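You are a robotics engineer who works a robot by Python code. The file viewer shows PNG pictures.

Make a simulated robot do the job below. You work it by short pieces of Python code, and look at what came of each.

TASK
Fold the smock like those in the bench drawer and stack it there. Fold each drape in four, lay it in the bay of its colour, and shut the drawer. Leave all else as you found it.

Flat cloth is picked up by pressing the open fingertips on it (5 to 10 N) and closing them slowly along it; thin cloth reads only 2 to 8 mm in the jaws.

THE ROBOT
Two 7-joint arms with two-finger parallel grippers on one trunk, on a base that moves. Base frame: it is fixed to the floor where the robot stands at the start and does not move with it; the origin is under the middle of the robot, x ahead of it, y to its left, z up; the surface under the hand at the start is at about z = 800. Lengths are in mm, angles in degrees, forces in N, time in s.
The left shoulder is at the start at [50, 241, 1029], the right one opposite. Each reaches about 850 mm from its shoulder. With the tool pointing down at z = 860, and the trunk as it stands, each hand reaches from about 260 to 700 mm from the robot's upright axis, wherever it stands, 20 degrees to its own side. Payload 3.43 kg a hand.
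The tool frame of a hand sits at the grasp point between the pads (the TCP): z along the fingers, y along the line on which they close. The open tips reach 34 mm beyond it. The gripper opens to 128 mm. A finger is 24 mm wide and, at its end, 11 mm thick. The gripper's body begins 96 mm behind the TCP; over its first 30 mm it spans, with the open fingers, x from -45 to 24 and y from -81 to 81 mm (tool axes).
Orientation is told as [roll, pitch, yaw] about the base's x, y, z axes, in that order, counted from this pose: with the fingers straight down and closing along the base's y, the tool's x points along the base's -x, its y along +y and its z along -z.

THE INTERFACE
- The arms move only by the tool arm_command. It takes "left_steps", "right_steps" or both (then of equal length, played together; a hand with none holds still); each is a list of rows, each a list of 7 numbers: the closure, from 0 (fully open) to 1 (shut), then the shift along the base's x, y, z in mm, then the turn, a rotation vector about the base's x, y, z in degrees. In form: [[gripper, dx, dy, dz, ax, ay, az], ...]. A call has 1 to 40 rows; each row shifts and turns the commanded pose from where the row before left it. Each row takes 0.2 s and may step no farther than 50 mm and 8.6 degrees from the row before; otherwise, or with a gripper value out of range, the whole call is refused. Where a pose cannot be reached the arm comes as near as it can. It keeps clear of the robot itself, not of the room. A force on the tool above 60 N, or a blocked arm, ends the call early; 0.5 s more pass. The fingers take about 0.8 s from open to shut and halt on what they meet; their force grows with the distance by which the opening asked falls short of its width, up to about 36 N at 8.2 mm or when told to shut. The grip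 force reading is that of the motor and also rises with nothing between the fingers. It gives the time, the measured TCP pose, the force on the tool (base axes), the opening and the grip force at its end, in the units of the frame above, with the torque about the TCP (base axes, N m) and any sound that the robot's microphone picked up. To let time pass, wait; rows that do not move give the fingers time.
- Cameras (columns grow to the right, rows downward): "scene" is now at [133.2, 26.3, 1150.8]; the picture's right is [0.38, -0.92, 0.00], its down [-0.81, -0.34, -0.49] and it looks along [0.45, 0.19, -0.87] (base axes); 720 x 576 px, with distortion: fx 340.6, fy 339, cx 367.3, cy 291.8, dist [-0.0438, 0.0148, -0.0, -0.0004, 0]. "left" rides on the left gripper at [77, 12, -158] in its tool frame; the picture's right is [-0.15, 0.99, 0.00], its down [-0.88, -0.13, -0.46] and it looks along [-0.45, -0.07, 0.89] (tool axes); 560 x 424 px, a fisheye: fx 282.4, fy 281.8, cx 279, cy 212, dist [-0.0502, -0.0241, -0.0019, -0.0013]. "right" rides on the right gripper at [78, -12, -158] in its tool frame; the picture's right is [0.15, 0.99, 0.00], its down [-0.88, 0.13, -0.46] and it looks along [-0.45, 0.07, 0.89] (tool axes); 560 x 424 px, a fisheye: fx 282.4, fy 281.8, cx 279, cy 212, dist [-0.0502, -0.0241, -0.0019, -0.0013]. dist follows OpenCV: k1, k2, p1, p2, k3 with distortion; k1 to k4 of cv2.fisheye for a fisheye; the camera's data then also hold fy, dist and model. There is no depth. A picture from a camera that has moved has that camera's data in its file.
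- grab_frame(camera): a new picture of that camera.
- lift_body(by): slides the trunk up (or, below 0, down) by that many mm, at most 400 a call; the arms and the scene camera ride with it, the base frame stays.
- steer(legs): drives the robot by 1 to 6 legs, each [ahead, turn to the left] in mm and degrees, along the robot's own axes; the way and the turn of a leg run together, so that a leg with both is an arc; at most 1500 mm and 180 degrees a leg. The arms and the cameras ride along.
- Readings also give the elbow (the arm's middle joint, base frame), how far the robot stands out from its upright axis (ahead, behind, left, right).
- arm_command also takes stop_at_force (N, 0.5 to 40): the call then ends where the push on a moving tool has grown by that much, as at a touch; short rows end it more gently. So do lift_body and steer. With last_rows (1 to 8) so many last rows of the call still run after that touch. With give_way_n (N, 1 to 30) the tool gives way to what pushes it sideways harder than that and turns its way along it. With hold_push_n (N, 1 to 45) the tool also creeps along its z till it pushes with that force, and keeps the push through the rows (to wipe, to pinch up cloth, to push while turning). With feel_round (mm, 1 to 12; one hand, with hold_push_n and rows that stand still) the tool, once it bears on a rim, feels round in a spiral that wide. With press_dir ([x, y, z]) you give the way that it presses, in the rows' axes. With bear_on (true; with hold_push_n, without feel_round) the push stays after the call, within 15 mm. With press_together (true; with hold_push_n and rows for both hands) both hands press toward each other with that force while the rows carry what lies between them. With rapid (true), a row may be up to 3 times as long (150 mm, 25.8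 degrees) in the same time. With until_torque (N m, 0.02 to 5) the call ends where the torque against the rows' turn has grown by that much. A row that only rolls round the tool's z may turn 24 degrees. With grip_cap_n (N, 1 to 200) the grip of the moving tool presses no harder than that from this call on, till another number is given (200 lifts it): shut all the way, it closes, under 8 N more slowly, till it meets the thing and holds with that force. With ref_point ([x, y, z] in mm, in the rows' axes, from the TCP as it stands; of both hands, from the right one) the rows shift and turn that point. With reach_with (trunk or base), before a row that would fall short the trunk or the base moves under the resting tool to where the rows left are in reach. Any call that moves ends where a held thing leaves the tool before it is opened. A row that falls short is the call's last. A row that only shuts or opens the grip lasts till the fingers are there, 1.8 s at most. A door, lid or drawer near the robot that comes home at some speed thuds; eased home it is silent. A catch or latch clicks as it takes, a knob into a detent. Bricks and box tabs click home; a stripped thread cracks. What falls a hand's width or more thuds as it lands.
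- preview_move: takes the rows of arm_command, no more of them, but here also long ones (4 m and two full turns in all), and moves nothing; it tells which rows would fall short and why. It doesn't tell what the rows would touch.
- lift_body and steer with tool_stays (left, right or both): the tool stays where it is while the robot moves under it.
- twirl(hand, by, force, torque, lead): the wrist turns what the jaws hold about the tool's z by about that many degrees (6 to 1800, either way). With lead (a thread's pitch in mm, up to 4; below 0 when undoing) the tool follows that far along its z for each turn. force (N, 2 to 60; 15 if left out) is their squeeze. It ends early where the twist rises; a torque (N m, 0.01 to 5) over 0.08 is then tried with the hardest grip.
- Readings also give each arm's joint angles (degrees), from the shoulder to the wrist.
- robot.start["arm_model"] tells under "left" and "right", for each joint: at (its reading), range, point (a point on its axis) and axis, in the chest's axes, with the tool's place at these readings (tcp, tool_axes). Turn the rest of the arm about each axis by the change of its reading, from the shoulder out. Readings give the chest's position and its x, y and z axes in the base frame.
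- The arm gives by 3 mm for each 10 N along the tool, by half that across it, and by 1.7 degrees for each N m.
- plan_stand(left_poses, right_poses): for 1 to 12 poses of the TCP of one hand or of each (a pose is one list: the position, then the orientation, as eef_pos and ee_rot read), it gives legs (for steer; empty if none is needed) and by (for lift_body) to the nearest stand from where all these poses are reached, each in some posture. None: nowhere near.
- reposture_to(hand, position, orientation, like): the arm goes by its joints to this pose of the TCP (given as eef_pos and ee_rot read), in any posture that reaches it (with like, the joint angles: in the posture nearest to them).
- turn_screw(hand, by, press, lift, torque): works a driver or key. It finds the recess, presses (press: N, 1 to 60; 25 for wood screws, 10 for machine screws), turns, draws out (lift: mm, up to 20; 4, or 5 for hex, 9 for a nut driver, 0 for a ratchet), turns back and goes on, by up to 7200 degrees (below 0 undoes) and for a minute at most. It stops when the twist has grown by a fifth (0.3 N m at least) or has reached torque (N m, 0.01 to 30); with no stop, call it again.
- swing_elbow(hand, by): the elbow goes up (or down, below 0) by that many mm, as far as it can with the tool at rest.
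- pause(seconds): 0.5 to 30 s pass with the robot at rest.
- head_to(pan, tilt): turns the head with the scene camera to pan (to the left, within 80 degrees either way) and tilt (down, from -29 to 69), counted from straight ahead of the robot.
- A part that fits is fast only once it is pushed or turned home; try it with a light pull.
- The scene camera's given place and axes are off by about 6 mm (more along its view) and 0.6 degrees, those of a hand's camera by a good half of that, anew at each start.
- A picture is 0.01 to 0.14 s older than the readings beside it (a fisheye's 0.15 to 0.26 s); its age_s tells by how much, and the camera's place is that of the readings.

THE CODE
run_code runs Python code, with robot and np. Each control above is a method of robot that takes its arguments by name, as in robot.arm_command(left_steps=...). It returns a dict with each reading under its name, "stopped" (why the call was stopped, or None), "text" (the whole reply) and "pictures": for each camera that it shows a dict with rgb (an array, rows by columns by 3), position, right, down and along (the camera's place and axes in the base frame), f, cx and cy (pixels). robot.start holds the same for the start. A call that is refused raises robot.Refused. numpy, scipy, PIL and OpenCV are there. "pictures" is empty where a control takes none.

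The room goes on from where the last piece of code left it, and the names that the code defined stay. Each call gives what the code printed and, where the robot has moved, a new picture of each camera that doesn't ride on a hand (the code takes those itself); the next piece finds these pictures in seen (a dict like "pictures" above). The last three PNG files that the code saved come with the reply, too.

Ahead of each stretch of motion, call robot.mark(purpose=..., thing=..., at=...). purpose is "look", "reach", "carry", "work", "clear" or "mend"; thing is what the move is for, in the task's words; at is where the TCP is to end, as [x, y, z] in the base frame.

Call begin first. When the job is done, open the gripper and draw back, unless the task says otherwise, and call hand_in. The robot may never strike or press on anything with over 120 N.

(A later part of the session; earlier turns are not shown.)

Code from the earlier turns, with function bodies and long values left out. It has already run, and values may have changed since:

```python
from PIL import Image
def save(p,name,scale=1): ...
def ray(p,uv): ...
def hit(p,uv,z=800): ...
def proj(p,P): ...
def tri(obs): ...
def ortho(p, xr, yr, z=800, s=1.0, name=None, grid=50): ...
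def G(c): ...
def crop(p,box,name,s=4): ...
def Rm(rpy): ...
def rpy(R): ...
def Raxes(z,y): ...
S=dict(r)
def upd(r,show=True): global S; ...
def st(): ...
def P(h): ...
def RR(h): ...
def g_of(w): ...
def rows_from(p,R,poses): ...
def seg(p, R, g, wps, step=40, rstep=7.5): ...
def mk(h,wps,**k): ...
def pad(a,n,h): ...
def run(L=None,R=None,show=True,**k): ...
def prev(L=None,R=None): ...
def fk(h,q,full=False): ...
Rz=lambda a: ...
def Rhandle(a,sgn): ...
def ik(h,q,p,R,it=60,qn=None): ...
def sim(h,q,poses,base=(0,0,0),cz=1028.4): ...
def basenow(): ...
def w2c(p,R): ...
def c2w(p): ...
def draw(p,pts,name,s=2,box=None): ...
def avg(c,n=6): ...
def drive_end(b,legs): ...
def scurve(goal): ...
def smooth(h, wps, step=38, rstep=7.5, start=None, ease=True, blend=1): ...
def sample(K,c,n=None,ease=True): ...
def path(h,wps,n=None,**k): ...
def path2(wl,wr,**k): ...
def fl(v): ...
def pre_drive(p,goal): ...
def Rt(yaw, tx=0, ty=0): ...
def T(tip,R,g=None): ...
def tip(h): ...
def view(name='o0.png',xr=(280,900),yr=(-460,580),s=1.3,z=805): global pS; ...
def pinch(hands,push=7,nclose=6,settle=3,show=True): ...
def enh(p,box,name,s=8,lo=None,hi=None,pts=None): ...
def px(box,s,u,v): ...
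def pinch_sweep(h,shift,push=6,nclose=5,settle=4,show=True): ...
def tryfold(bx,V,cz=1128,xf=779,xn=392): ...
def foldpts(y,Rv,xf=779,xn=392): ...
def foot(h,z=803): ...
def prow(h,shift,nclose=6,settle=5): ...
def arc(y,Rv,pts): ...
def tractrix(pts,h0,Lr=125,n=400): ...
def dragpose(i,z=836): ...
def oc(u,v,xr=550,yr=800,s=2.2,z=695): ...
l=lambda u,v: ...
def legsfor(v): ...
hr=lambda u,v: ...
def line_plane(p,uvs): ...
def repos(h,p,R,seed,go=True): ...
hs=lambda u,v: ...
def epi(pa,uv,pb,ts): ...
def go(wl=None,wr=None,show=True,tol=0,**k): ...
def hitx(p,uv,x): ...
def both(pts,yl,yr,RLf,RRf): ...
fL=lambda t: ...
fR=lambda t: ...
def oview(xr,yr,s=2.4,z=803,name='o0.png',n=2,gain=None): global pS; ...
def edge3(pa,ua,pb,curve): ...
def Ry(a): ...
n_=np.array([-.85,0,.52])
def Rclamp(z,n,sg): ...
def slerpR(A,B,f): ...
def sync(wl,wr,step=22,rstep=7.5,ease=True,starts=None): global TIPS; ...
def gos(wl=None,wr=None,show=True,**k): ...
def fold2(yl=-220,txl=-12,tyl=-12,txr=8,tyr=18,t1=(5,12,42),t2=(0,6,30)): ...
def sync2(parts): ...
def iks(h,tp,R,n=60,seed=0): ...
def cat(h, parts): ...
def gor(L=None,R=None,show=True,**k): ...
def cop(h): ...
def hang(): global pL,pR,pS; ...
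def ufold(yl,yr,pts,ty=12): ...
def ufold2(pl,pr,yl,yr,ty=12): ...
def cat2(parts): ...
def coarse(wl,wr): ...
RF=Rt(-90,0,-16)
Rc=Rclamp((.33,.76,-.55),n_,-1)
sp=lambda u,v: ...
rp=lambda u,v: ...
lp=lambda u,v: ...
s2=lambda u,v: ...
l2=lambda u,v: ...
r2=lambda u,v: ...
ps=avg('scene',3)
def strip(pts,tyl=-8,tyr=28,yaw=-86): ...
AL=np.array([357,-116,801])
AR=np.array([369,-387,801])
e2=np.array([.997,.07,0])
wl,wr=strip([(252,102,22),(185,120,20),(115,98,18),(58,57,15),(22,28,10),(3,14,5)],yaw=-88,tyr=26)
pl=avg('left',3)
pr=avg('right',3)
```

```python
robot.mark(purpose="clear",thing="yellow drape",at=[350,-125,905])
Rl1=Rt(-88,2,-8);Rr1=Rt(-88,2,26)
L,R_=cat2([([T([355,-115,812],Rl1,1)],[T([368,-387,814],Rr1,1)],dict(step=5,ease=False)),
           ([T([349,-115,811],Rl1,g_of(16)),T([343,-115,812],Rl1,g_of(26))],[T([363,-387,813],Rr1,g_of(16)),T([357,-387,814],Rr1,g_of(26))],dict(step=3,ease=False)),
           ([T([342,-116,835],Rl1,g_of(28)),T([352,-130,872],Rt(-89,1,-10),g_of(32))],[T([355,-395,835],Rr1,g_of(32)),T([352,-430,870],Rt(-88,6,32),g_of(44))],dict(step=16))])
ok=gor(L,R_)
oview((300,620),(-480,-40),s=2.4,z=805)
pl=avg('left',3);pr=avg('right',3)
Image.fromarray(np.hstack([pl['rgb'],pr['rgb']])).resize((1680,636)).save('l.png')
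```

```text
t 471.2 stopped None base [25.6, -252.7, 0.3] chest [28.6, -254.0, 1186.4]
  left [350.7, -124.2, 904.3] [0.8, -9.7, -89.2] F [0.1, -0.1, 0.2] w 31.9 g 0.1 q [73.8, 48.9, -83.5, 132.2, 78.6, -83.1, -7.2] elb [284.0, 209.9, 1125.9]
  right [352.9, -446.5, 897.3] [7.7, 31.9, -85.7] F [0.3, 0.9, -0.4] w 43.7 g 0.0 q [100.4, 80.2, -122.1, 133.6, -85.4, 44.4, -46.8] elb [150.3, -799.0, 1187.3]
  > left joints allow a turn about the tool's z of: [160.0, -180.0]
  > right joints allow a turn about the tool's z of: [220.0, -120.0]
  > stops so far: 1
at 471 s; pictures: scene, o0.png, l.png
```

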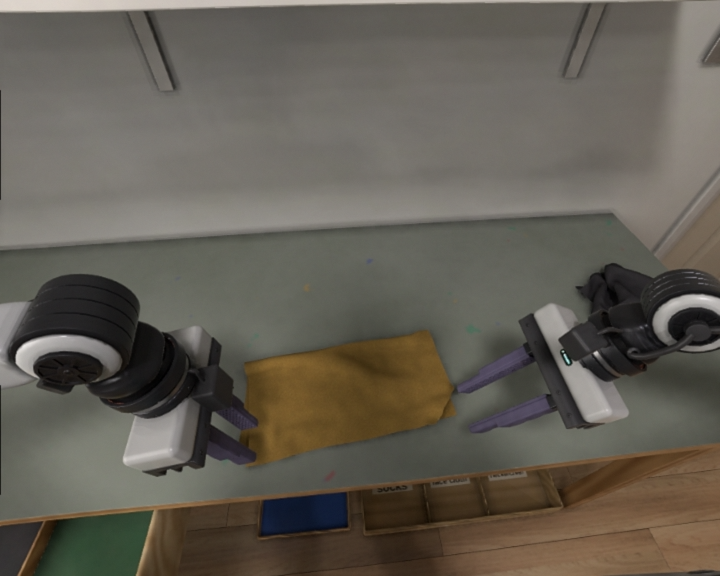

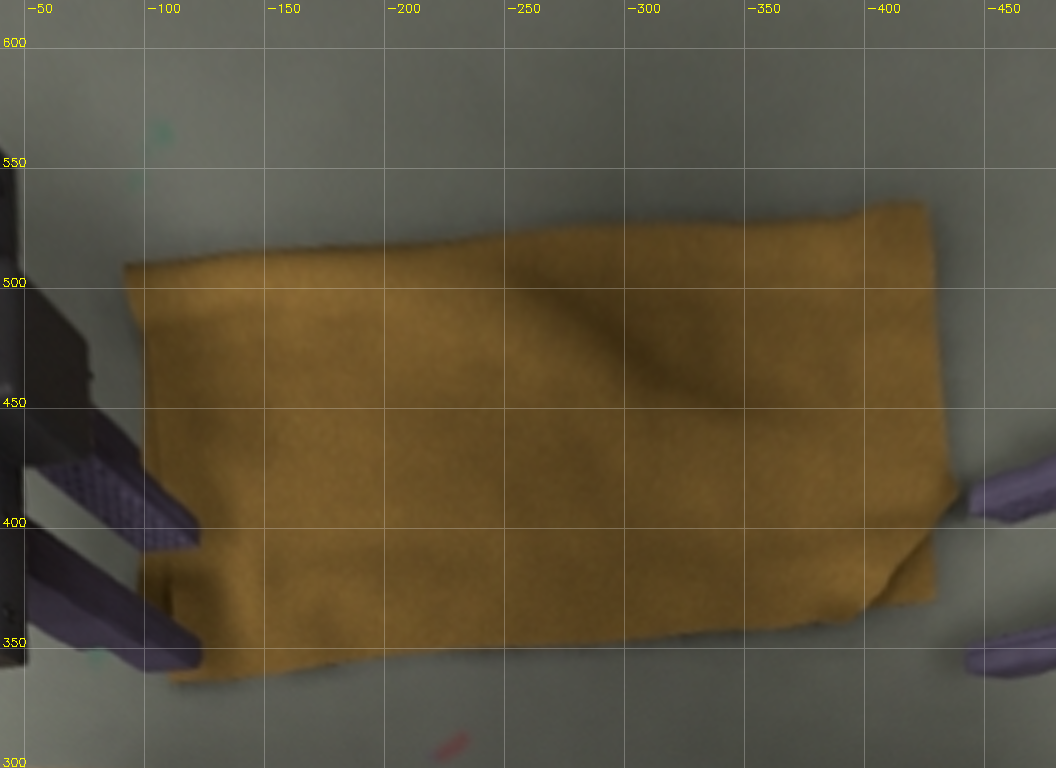

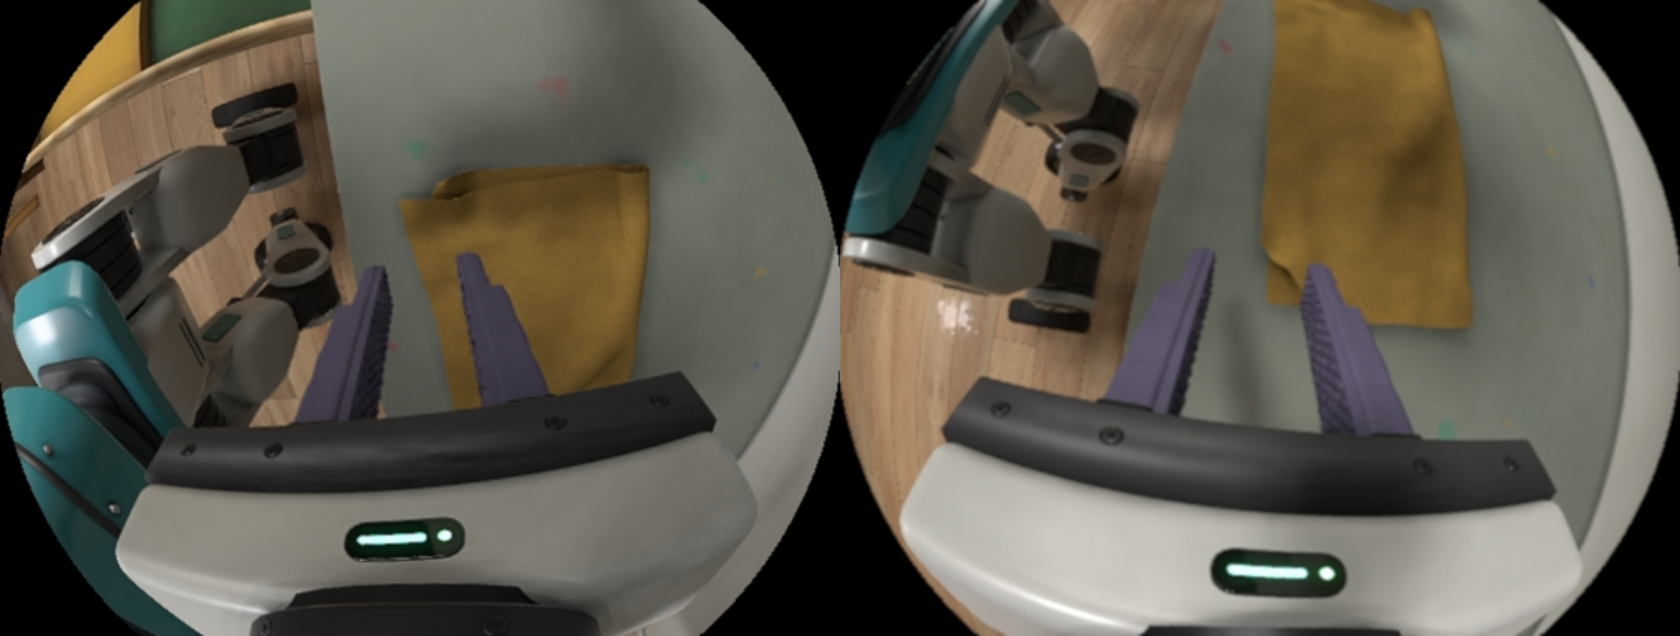

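```python
pr=avg('right',8);ps=avg('scene',8)
enh(pr,(260,130,380,230),'l.png',s=9)
enh(ps,(410,370,480,435),'s.png',s=13)
print(hit(pr,(288,170),806),hit(pr,(308,195),806))
```

```text
[[ 374.30645168 -398.76460254  806.        ]] [[ 397.59495629 -420.46932755  806.        ]]
at 471 s; pictures: l.png, s.png
```

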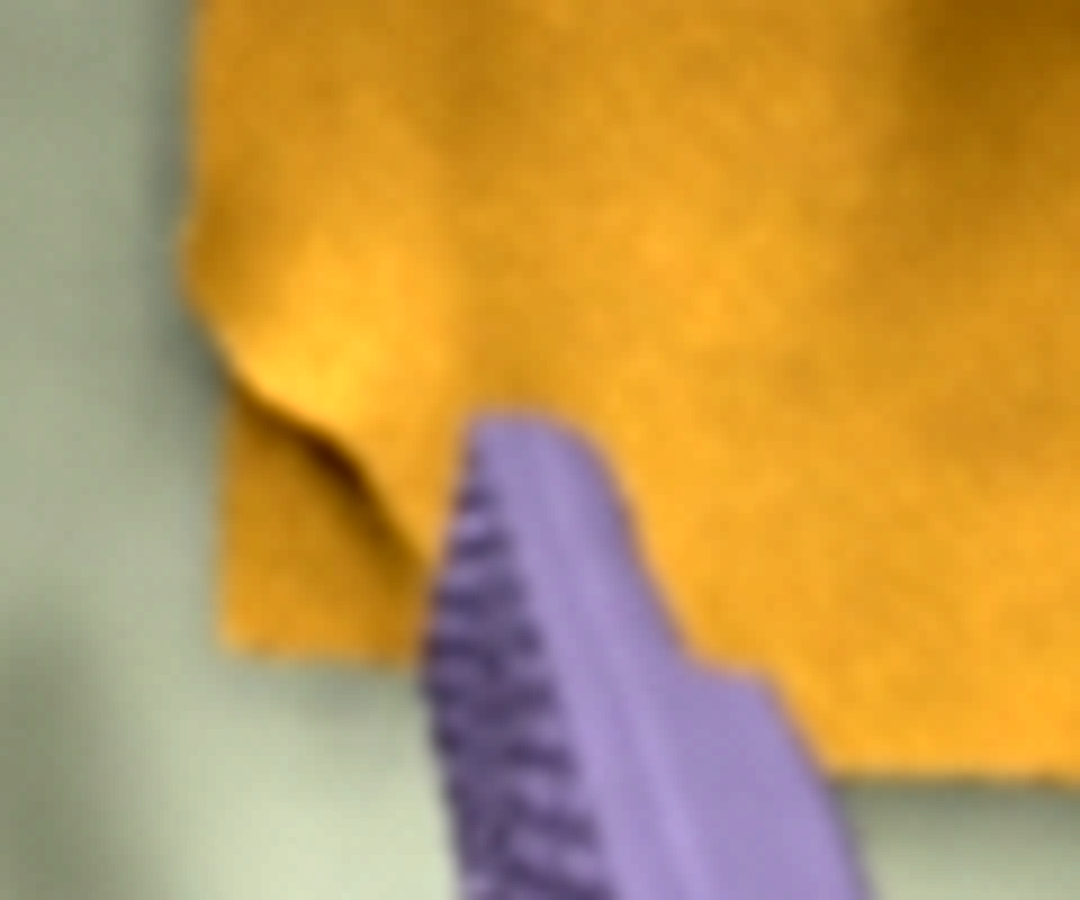

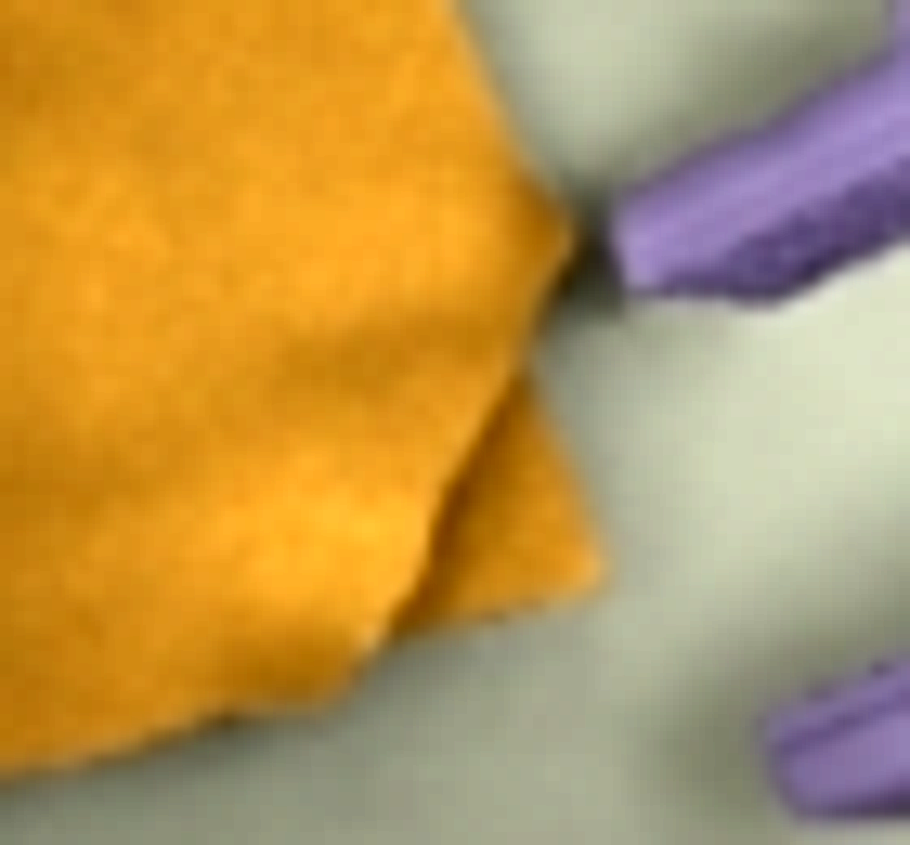

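```python
print(n_,rpy(Rc),Rc.round(2),rpy(RF))
robot.mark(purpose="reach",thing="yellow drape",at=[521,-401,858])
wl=[T([440,-270,880],Rt(-90,0,-14),g_of(32)),T([510,-392,852],RF,g_of(32)),T([521,-410,825],RF,g_of(32))]
wr=[T([348,-460,878],slerpR(RR('right'),Rc,.5),g_of(50)),T([345,-485,878],Rc,g_of(56)),T([345,-487,876],Rc,g_of(56))]
ok=gos(wl,wr,step=30)
pl=avg('left',6);enh(pl,(150,100,430,330),'l.png',s=4,pts=foot('left',805))
pr=avg('right',4);enh(pr,(100,20,460,320),'r.png',s=3)
print(tip('left'),tip('right'))
```

```text
[-0.85  0.    0.52] [ -24.38463681   52.61142779 -143.17652388] [[ 0.49  0.81  0.33]
 [ 0.36 -0.53  0.76]
 [ 0.79 -0.25 -0.55]] [  0. -16. -90.]
t 474.6 stopped None base [25.6, -252.7, 0.3] chest [28.5, -254.0, 1186.9]
  left [519.6, -399.6, 857.1] [0.1, -16.1, -90.0] F [-0.7, 0.0, 0.0] w 31.9 g 0.1 q [73.2, -8.2, -83.6, 56.1, 78.6, -73.5, -27.8] elb [367.1, -75.1, 1098.1]
  right [331.5, -515.5, 893.3] [-24.3, 52.4, -143.1] F [-0.4, 0.0, 0.1] w 55.6 g 0.0 q [88.4, 105.3, -124.9, 126.5, -41.9, 33.6, -74.8] elb [13.2, -799.0, 1177.7]
  > left joints allow a turn about the tool's z of: [140.0, -200.0]
  > right joints allow a turn about the tool's z of: [340.0, -110.0]
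  > stops so far: 1
[ 519.65934116 -409.02868385  824.43355851] [ 342.73247974 -489.5701588   874.39299775]
at 475 s; pictures: scene, l.png, r.png
```

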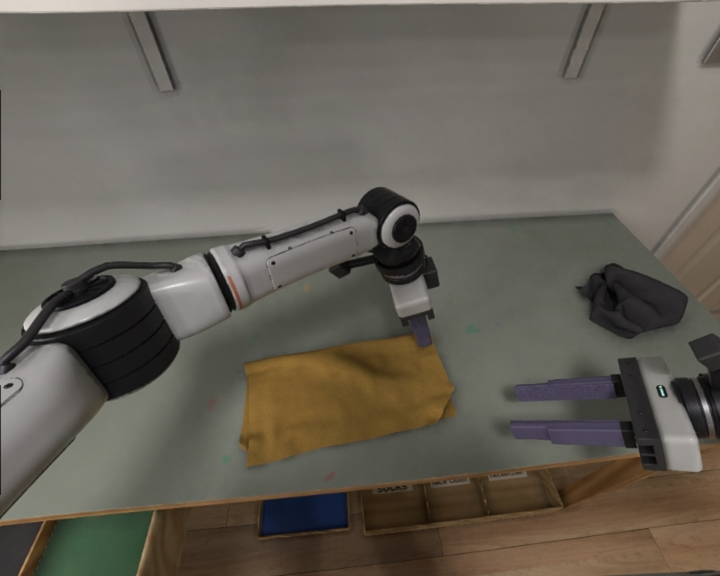

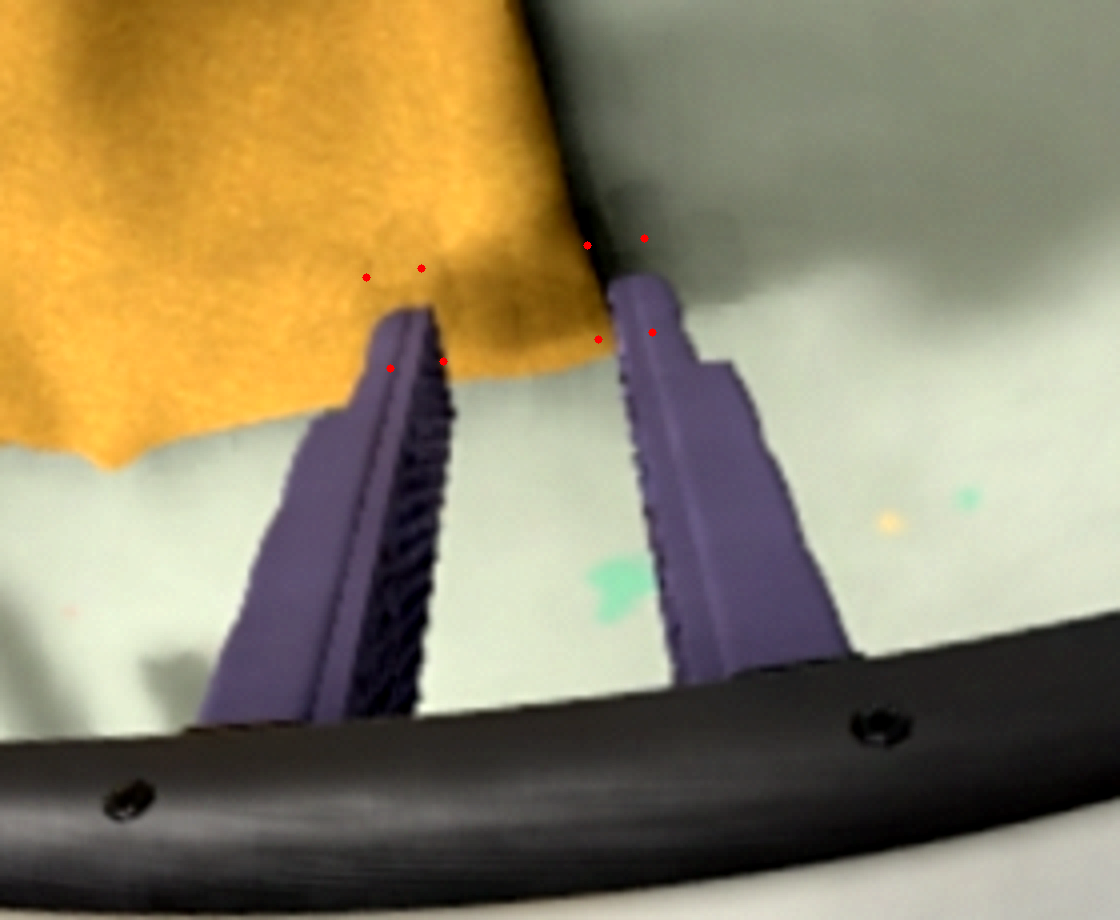

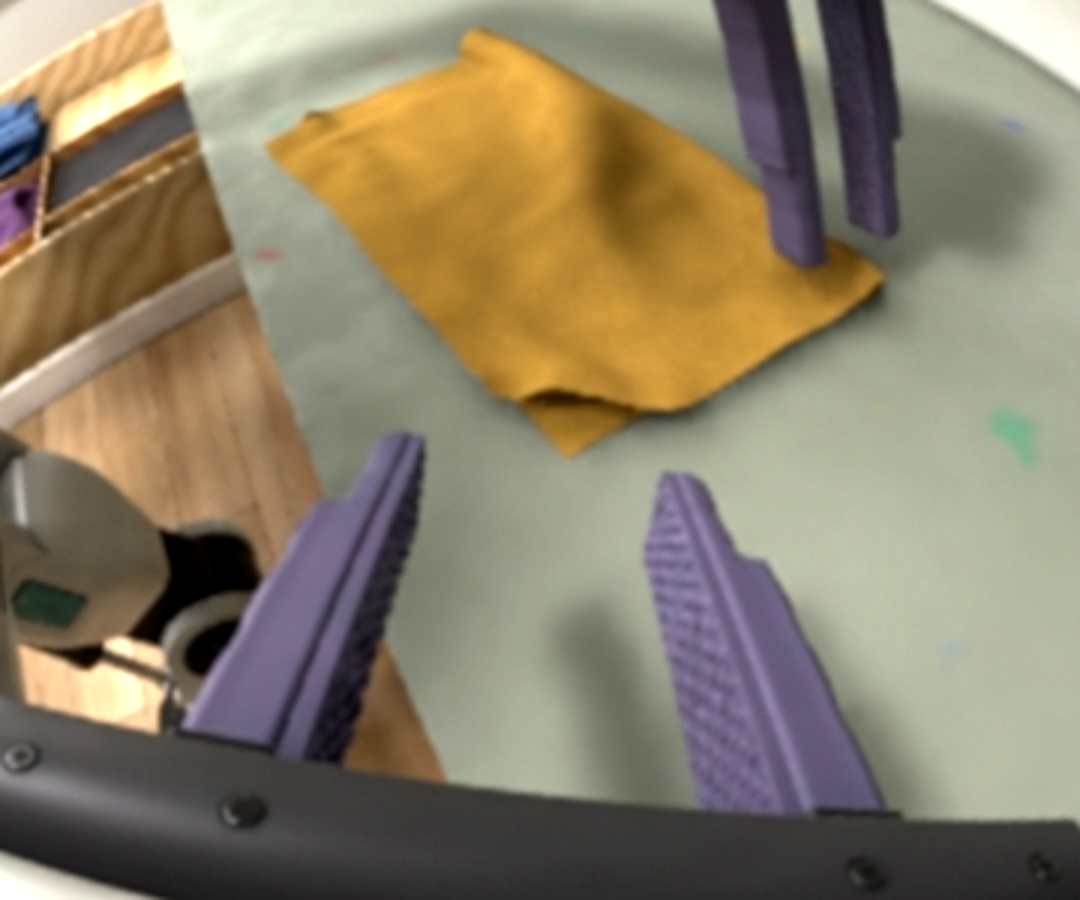

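```python
robot.mark(purpose="reach",thing="yellow drape",at=[517,-400,837])
ok=gos([T([526,-410,817],RF,g_of(32)),T([527,-410,808],RF,g_of(32))],None,step=8,show=False)
if ok:
    pinch_sweep('left',[-10,0,0],push=5,nclose=6,settle=3)
    print(tip('left'))
    if S['left_width']>1 and not S['stopped']:
        robot.mark(purpose="work",thing="yellow drape",at=[462,-378,965])
        ok=gos([T([513,-408,835],RF,1),T([490,-398,885],RF,1),T([462,-387,932],RF,1)],None,step=18)
pr=avg('right',4);enh(pr,(100,0,460,300),'r.png',s=3)
ps=avg('scene',4);enh(ps,(220,230,560,490),'s.png',s=3)
```

```text
t 478.1 stopped None base [25.6, -252.7, 0.3] chest [28.3, -253.9, 1186.9]
  left [519.7, -404.1, 837.2] [0.4, -16.4, -90.2] F [1.6, -0.8, 5.5] w 6.6 g 6.7 q [71.1, -9.3, -84.1, 54.1, 77.1, -71.5, -28.8] elb [365.6, -77.0, 1093.6]
  right [331.3, -515.3, 893.4] [-24.2, 52.3, -143.1] F [-0.7, 0.5, 0.2] w 55.6 g 0.1 q [88.4, 105.3, -124.9, 126.5, -41.9, 33.6, -74.8] elb [13.2, -799.0, 1177.7]
  > left joints allow a turn about the tool's z of: [140.0, -200.0]
  > stops so far: 1
[ 519.90385333 -413.70014567  804.58411971]
t 480.4 stopped None base [25.6, -252.7, 0.3] chest [28.5, -254.0, 1186.0]
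  left [460.6, -375.9, 962.3] [-0.3, -15.7, -90.0] F [-0.3, 0.0, 0.7] w 1.8 g 36.1 q [80.7, 0.7, -77.8, 81.6, 82.2, -85.1, -11.2] elb [385.7, -25.2, 1138.9]
  right [331.4, -515.4, 893.4] [-24.3, 52.5, -143.1] F [-0.3, 0.7, -0.7] w 55.6 g 0.0 q [88.4, 105.5, -124.7, 126.6, -42.0, 33.7, -74.6] elb [11.9, -796.9, 1174.0]
  > left joints allow a turn about the tool's z of: [160.0, -190.0]
  > stops so far: 1
at 481 s; pictures: scene, r.png, s.png
```

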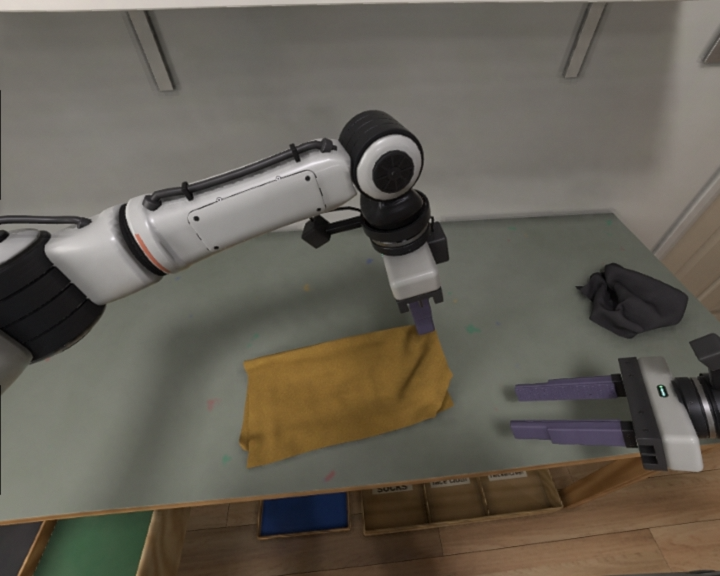

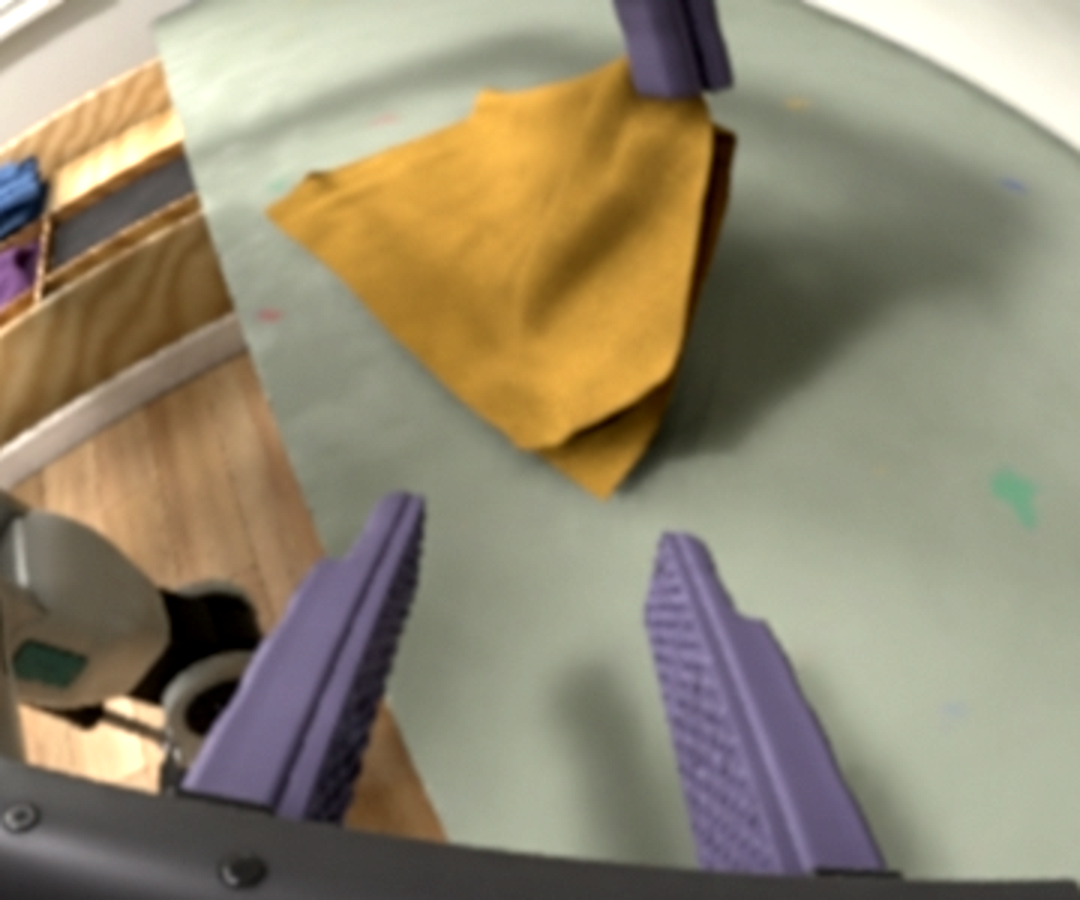

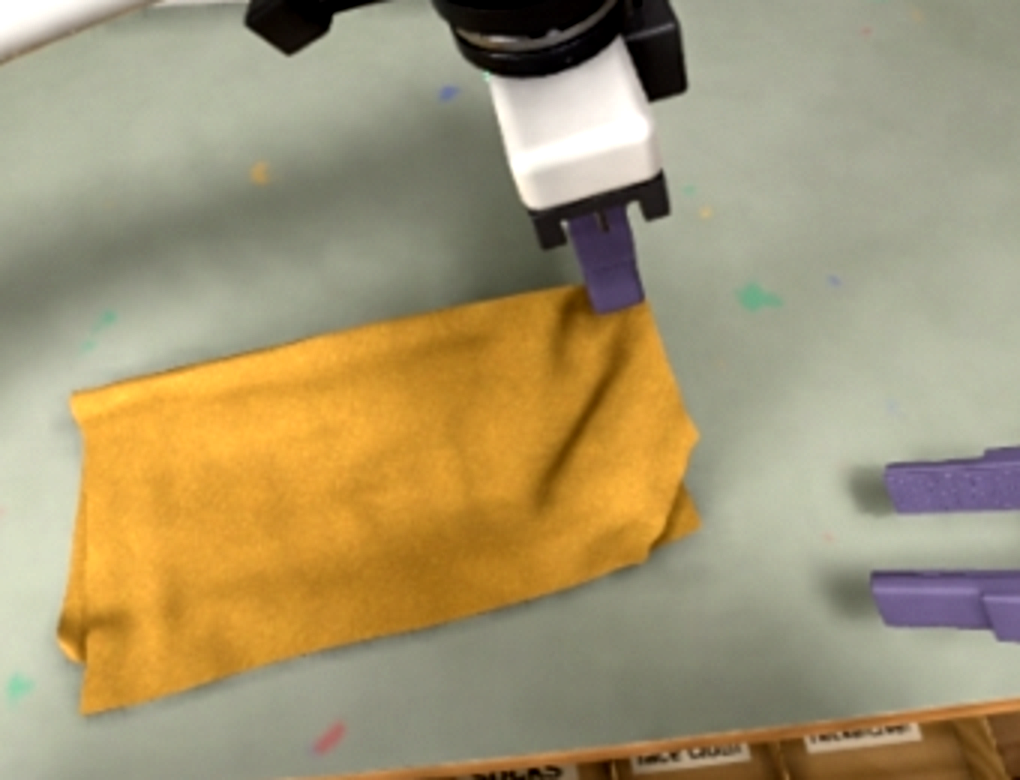

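```python
def u_(b,s,x,y): return (b[0]+x/s-.5,b[1]+y/s-.5)
bR=(100,0);bS=(220,230)
for n,a,b in [('lower corner',(608,497),(703,525)),('Ps',(672,375),(699,436)),('Pn',(545,448),(648,560)),('near-left top',(268,211),(82,714)),('far-left',(482,91),(72,394))]:
    print(n,tri([(pr,u_(bR,3,*a)),(ps,u_(bS,3,*b))]))
pl=avg('left',4);enh(pl,(60,40,500,330),'l.png',s=2)
enh(pr,(270,0,380,180),'r.png',s=6)
```

```text
lower corner (array([ 388.8, -430.9,  804.8]), [2.5, 2.5])
Ps (array([ 418.4, -429.3,  849.2]), [2.7, 2.7])
Pn (array([ 378.2, -397.2,  804.2]), [5.8, 5.8])
near-left top (array([ 339. , -112.3,  806.2]), [5.0, 5.0])
far-left (array([502.3, -96.9, 824.7]), [2.4, 2.4])
at 481 s; pictures: l.png, r.png
```

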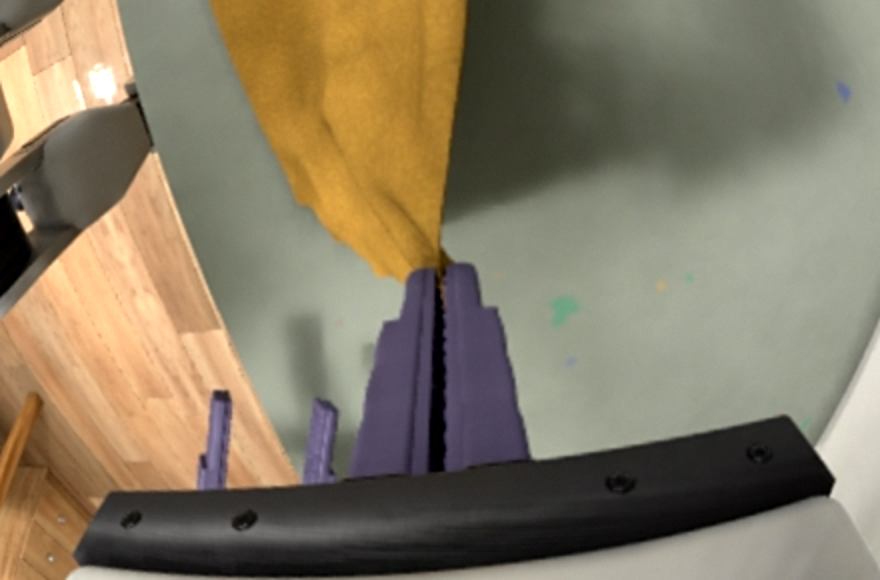

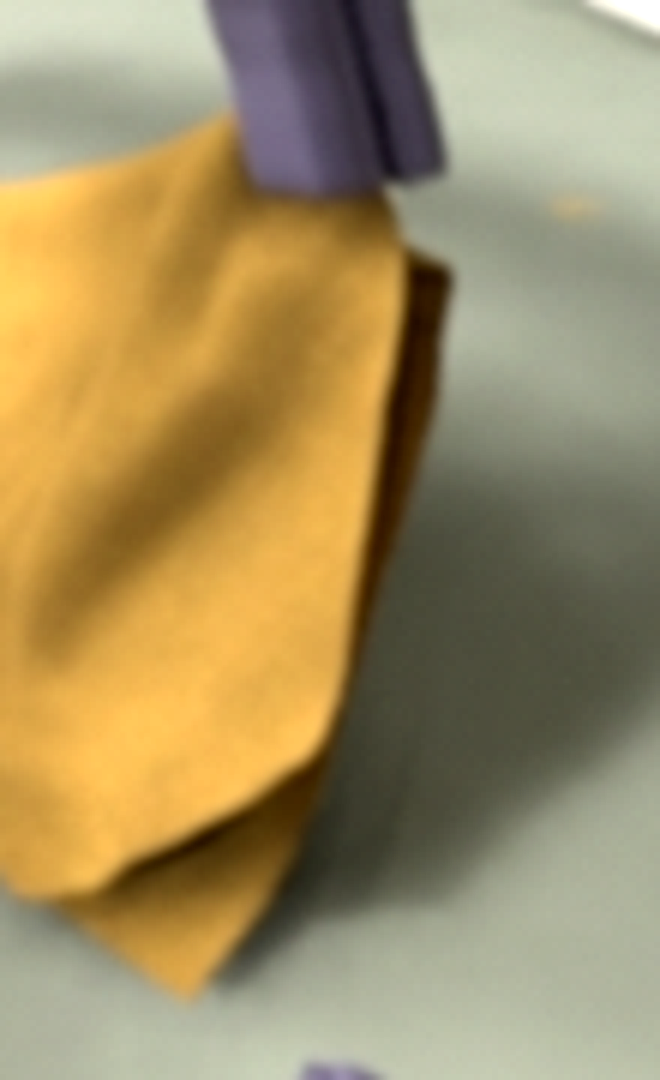

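```python
robot.mark(purpose="work",thing="yellow drape",at=[400,-330,1000])
ok=gos([T([432,-364,952],RF,1),T([398,-338,966],RF,1)],None,step=18)
pr=avg('right',4);enh(pr,(100,0,460,300),'r.png',s=3)
ps=avg('scene',4);enh(ps,(220,230,560,490),'s.png',s=3)
```

```text
t 482.3 stopped None base [25.6, -252.7, 0.3] chest [28.5, -254.0, 1186.0]
  left [398.4, -329.3, 997.6] [0.0, -15.7, -90.0] F [0.5, 0.7, 0.8] w 1.8 g 36.3 q [81.8, 9.9, -74.4, 103.0, 84.8, -89.9, 1.1] elb [383.4, 22.3, 1147.2]
  right [331.5, -515.4, 893.4] [-24.3, 52.5, -143.1] F [0.3, 0.1, -0.2] w 55.6 g 0.1 q [88.4, 105.5, -124.7, 126.6, -42.0, 33.7, -74.6] elb [11.9, -796.9, 1174.0]
  > left joints allow a turn about the tool's z of: [170.0, -170.0]
  > stops so far: 1
at 483 s; pictures: scene, r.png, s.png
```

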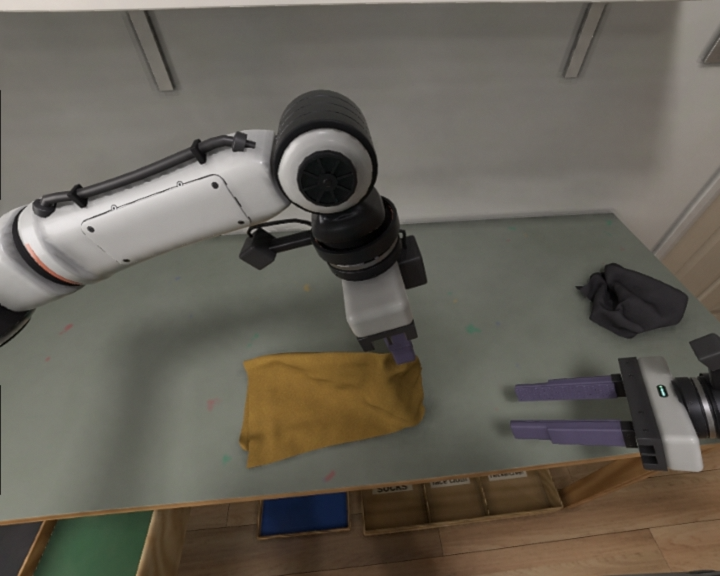

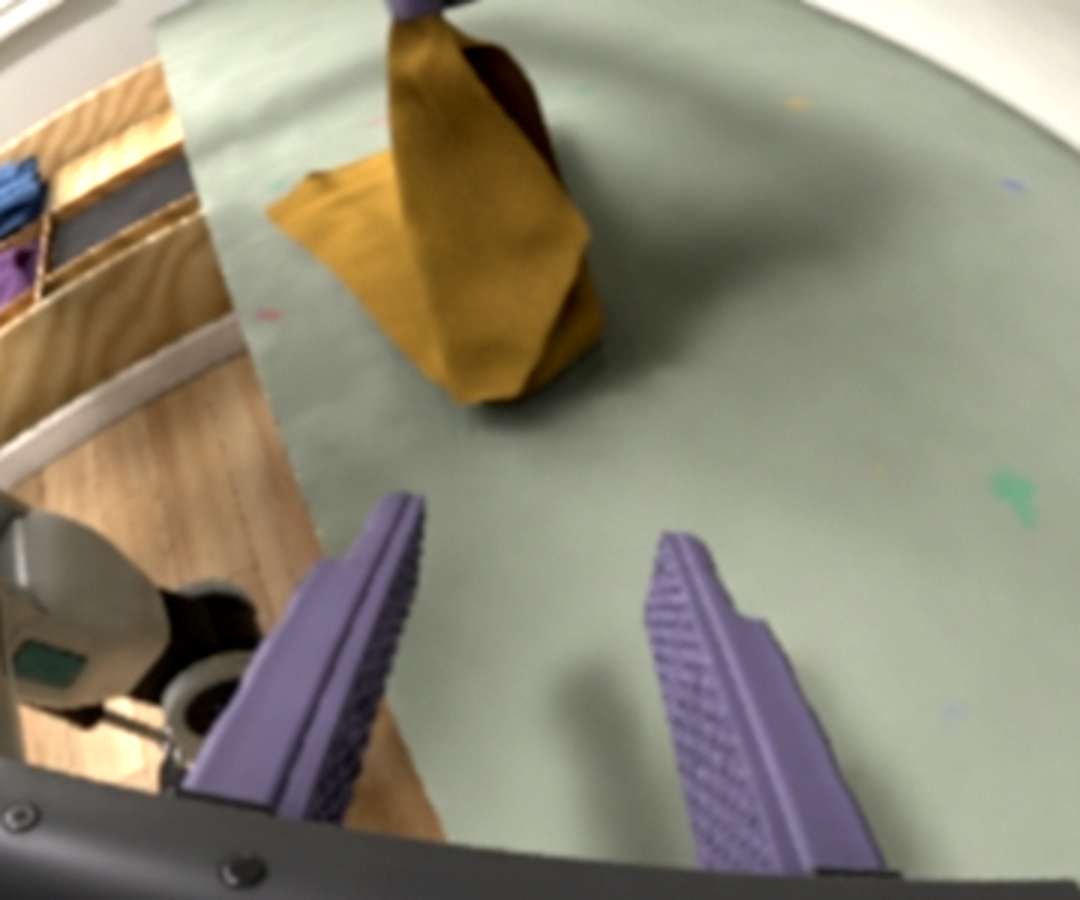

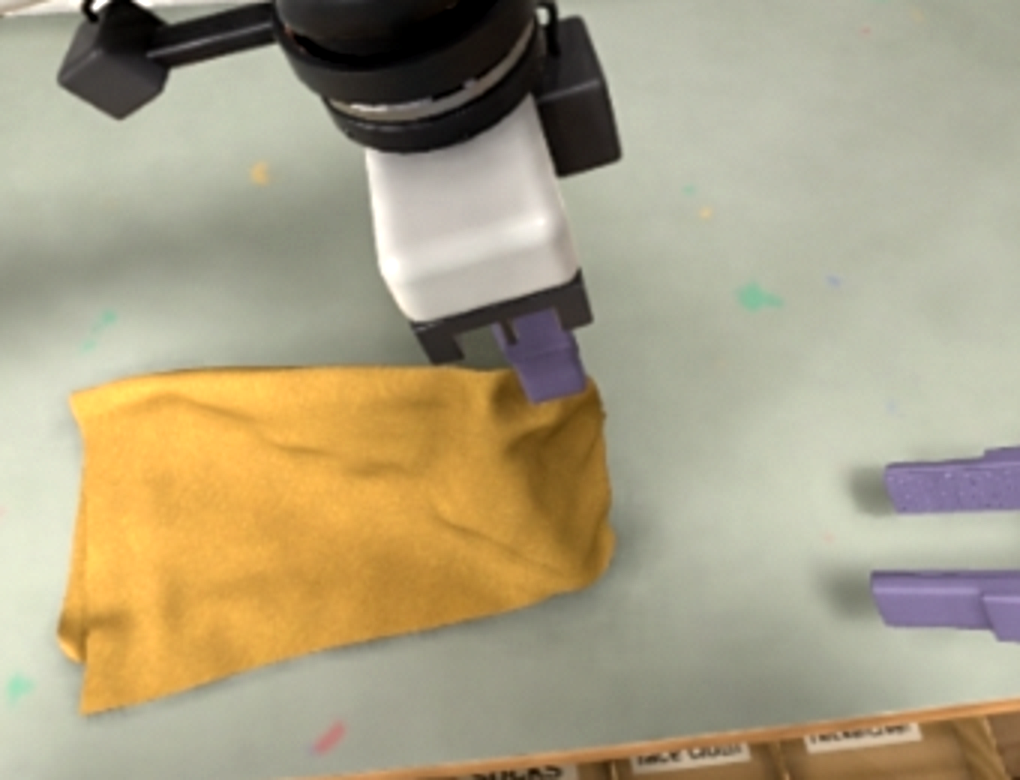

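```python
pr=avg('right',8);enh(pr,(215,0,325,150),'r.png',s=7)
pl=avg('left',8);enh(pl,(170,110,390,300),'l.png',s=5)
ps=avg('scene',8);enh(ps,(360,335,450,445),'s.png',s=9)
```

```text
at 483 s; pictures: r.png, l.png, s.png
```

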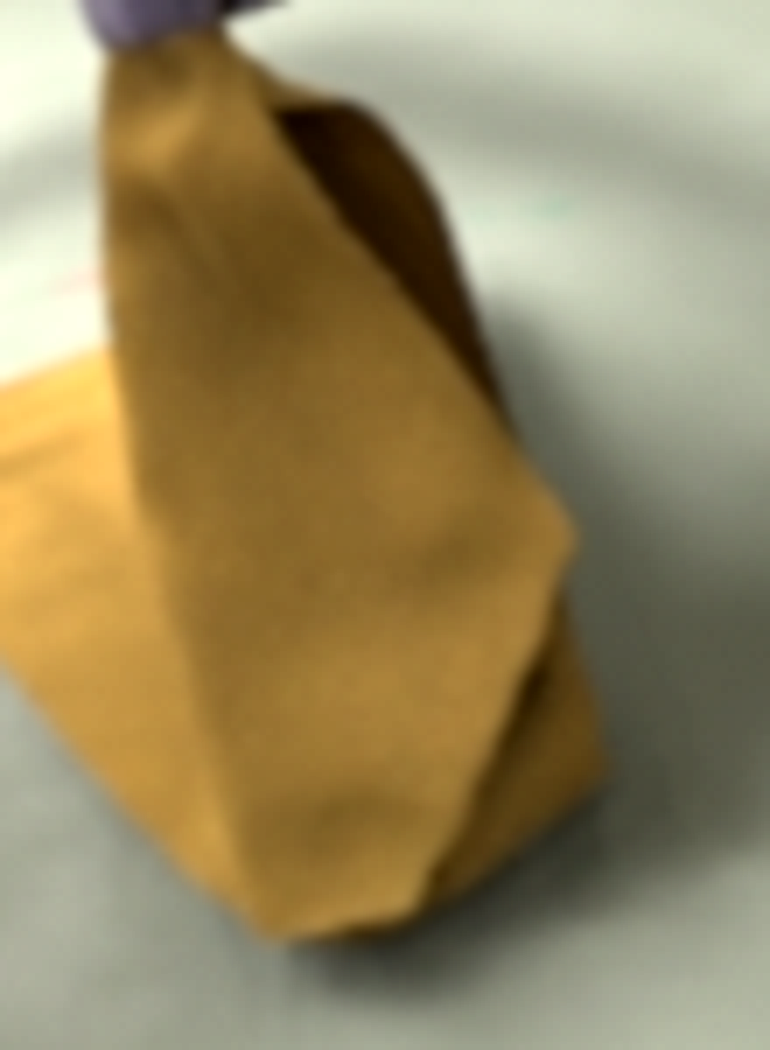

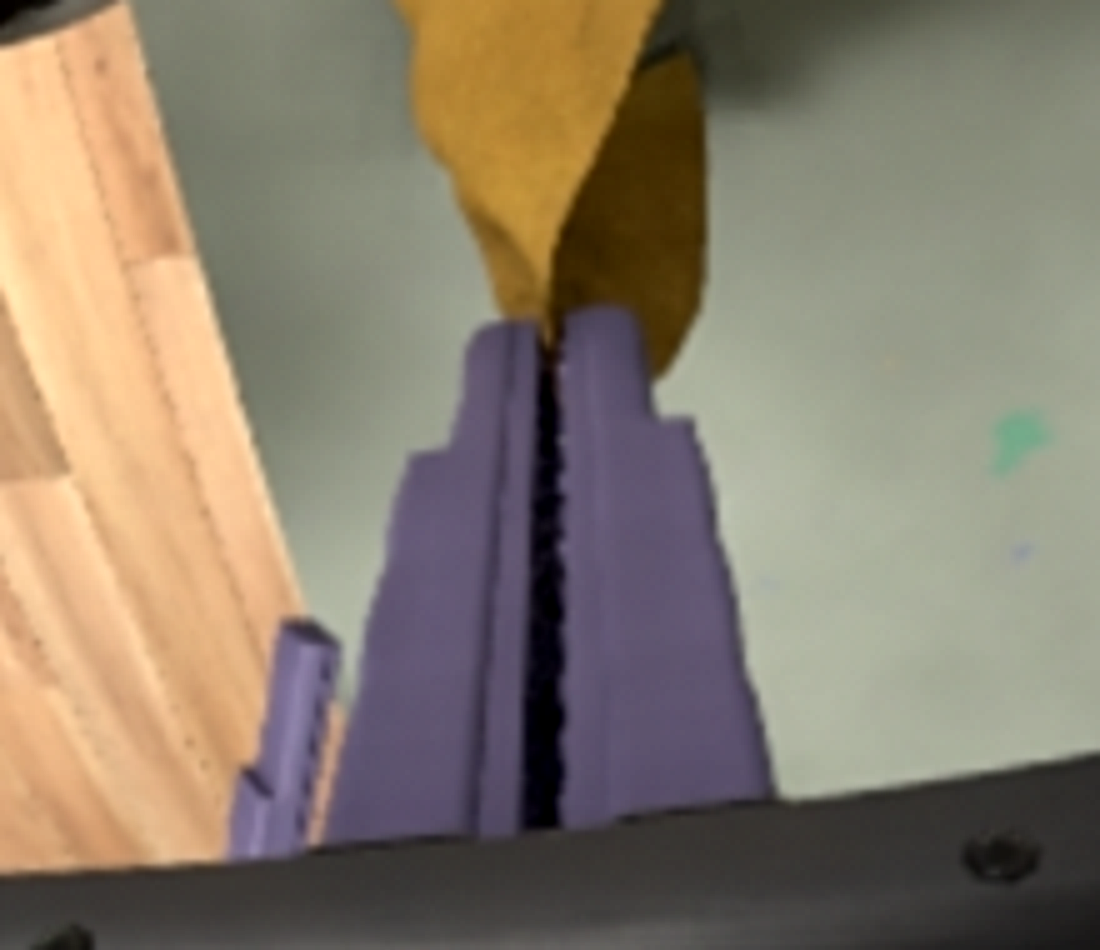

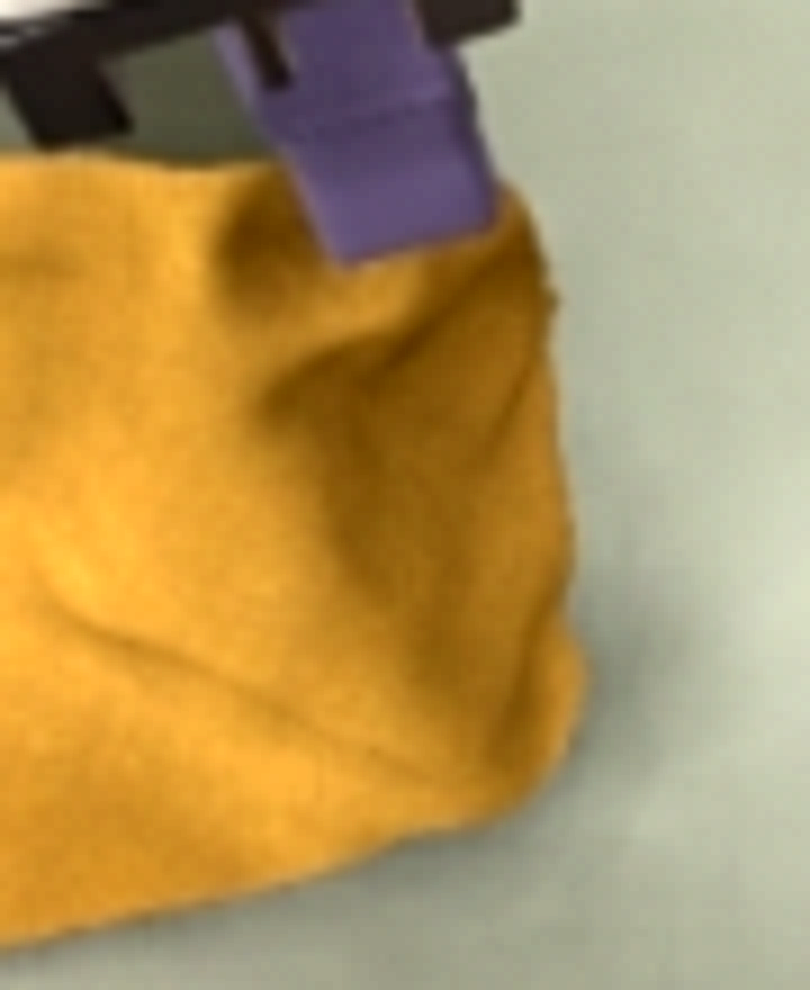

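```python
bR=(215,0);bL=(170,110);bS=(360,335)
print('lower corner',tri([(pr,u_(bR,7,608,772)),(pl,u_(bL,5,693,50))]))
print('near bend',tri([(pr,u_(bR,7,275,937)),(ps,u_(bS,9,520,805))]))
print('Pn',tri([(pr,u_(bR,7,415,915)),(ps,u_(bS,9,588,675))]))
for v in [(553,300),(560,420),(573,535)]:
    print('Ps',v,tri([(pr,u_(bR,7,578,535)),(ps,u_(bS,9,*v))]))
print(tip('left'),pr['position'])
```

```text
lower corner (array([ 436. , -357.6,  812.6]), [0.3, 0.3])
near bend (array([ 363.3, -363.9,  814.7]), [2.9, 2.9])
Pn (array([ 382.4, -379.6,  820.3]), [3.7, 3.7])
Ps (553, 300) (array([ 422.1, -376.4,  879.1]), [3.5, 3.5])
Ps (560, 420) (array([ 413.3, -375.7,  875.2]), [13.1, 13.1])
Ps (573, 535) (array([ 404.1, -376. ,  873.2]), [22.1, 22.1])
[ 398.4        -338.50041516  964.86848062] [ 306.6 -601.5 1047.4]
at 483 s; pictures: none, as the robot has not moved
```

```python
curveL=[u_(bL,5,*v) for v in [(693,50),(703,110),(707,200),(705,280),(690,335),(660,378)]]
for v in [(608,772),(585,680),(562,595),(500,420),(470,310),(440,200),(400,140),(350,102)]:
    print('lower',v,edge3(pr,u_(bR,7,*v),pl,curveL))
curveS=[u_(bS,9,*v) for v in [(500,180),(525,195),(545,250),(553,300),(553,380),(565,460),(573,535),(570,620),(588,675)]]
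for v in [(235,50),(275,115),(340,220),(420,320),(500,420),(578,535)]:
    print('top',v,edge3(pr,u_(bR,7,*v),ps,curveS))
```

```text
lower (608, 772) (array([ 436. , -357.6,  812.6]), [0.3, 0.3])
lower (585, 680) (array([ 434.8, -354.4,  832.9]), [0.0, 0.0])
lower (562, 595) (array([ 433.6, -352.1,  851.3]), [0.0, 0.0])
lower (500, 420) (array([ 430.2, -345.4,  886.4]), [0.0, 0.0])
lower (470, 310) (array([ 427.4, -346.6,  909.7]), [0.0, 0.0])
lower (440, 200) (array([ 424.3, -348.2,  931.8]), [0.5, 0.5])
lower (400, 140) (array([ 421.9, -344.2,  942.7]), [0.1, 0.1])
lower (350, 102) (array([ 424.8, -322.2,  943.6]), [0.0, 0.0])
top (235, 50) (array([ 394.4, -351.8,  966.9]), [3.7, 3.7])
top (275, 115) (array([ 398.7, -354. ,  956. ]), [1.9, 1.9])
top (340, 220) (array([ 403.9, -360.2,  939.1]), [0.0, 0.0])
top (420, 320) (array([ 410.7, -365.4,  920.9]), [0.1, 0.1])
top (500, 420) (array([ 418.2, -370.4,  902.2]), [0.1, 0.1])
top (578, 535) (array([ 425.5, -376.1,  880.4]), [0.1, 0.1])
at 483 s; pictures: none, as the robot has not moved
```

```python
def Tf(q,R,w): return T(np.array(q,float)-(w/2+5.5)*R[:,1],R,g_of(w))
Rd=Rclamp((-.52,.68,-.52),np.array([.79,.61,0]),1);print(Rd.round(2),rpy(Rd))
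dd=Rd[:,2]
q1=np.array([431,-359,895.])
wr=[Tf([440,-455,905],slerpR(Rc,Rd,.6),62),Tf(q1-dd*28+[3,0,0],Rd,66)]
L,R_=sync(None,wr+[Tf(q1,Rd,66)],step=25)
print(robot.preview_move(right_steps=R_)['text'])
```

```text
[[-0.32  0.79 -0.52]
 [ 0.41  0.61  0.68]
 [ 0.85  0.   -0.52]] [  0.22925391  58.72312877 -52.32640666]
every row is in reach
at 483 s; pictures: scene
```

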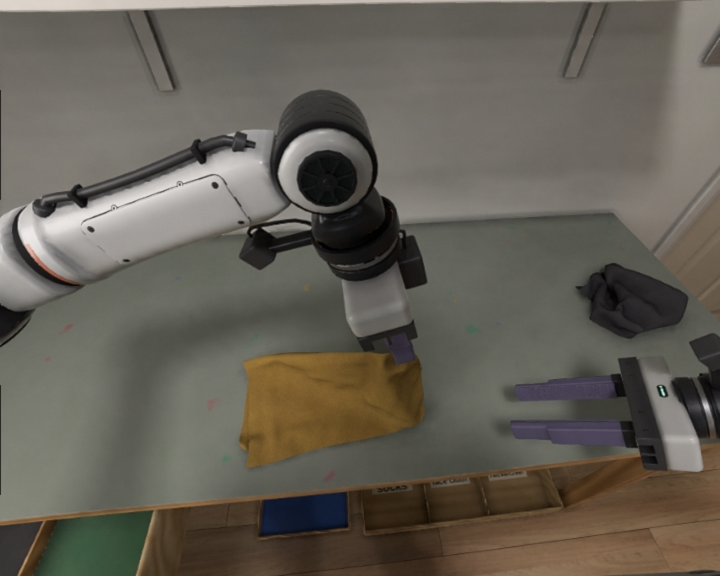

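```python
robot.mark(purpose="mend",thing="yellow drape",at=fl(wr[-1][0]))
ok=gos(None,wr,step=25)
pr=avg('right',6)
ff=lambda q:[q+Rd[:,0]*a+Rd[:,1]*b for a in(-12,12) for b in (-5.5,5.5)]
enh(pr,(140,20,460,330),'r.png',s=3.5 and 3,pts=ff(q1))
ps=avg('scene',4);enh(ps,(340,300,520,460),'s.png',s=6)
```

```text
t 485.7 stopped None base [25.6, -252.7, 0.3] chest [28.5, -254.0, 1186.8]
  left [398.7, -328.9, 997.6] [-0.1, -16.2, -89.8] F [0.0, -0.4, -0.1] w 1.8 g 35.9 q [81.5, 10.3, -74.3, 103.3, 84.7, -89.5, 0.9] elb [381.1, 26.7, 1147.4]
  right [433.9, -424.4, 929.7] [0.1, 59.0, -52.5] F [0.5, 0.5, 0.1] w 65.8 g 0.0 q [89.4, 45.9, -114.9, 76.2, -25.4, 83.8, -115.2] elb [309.3, -704.4, 1177.6]
  > right joints allow a turn about the tool's z of: [300.0, -60.0]
  > stops so far: 1
at 486 s; pictures: scene, r.png, s.png
```

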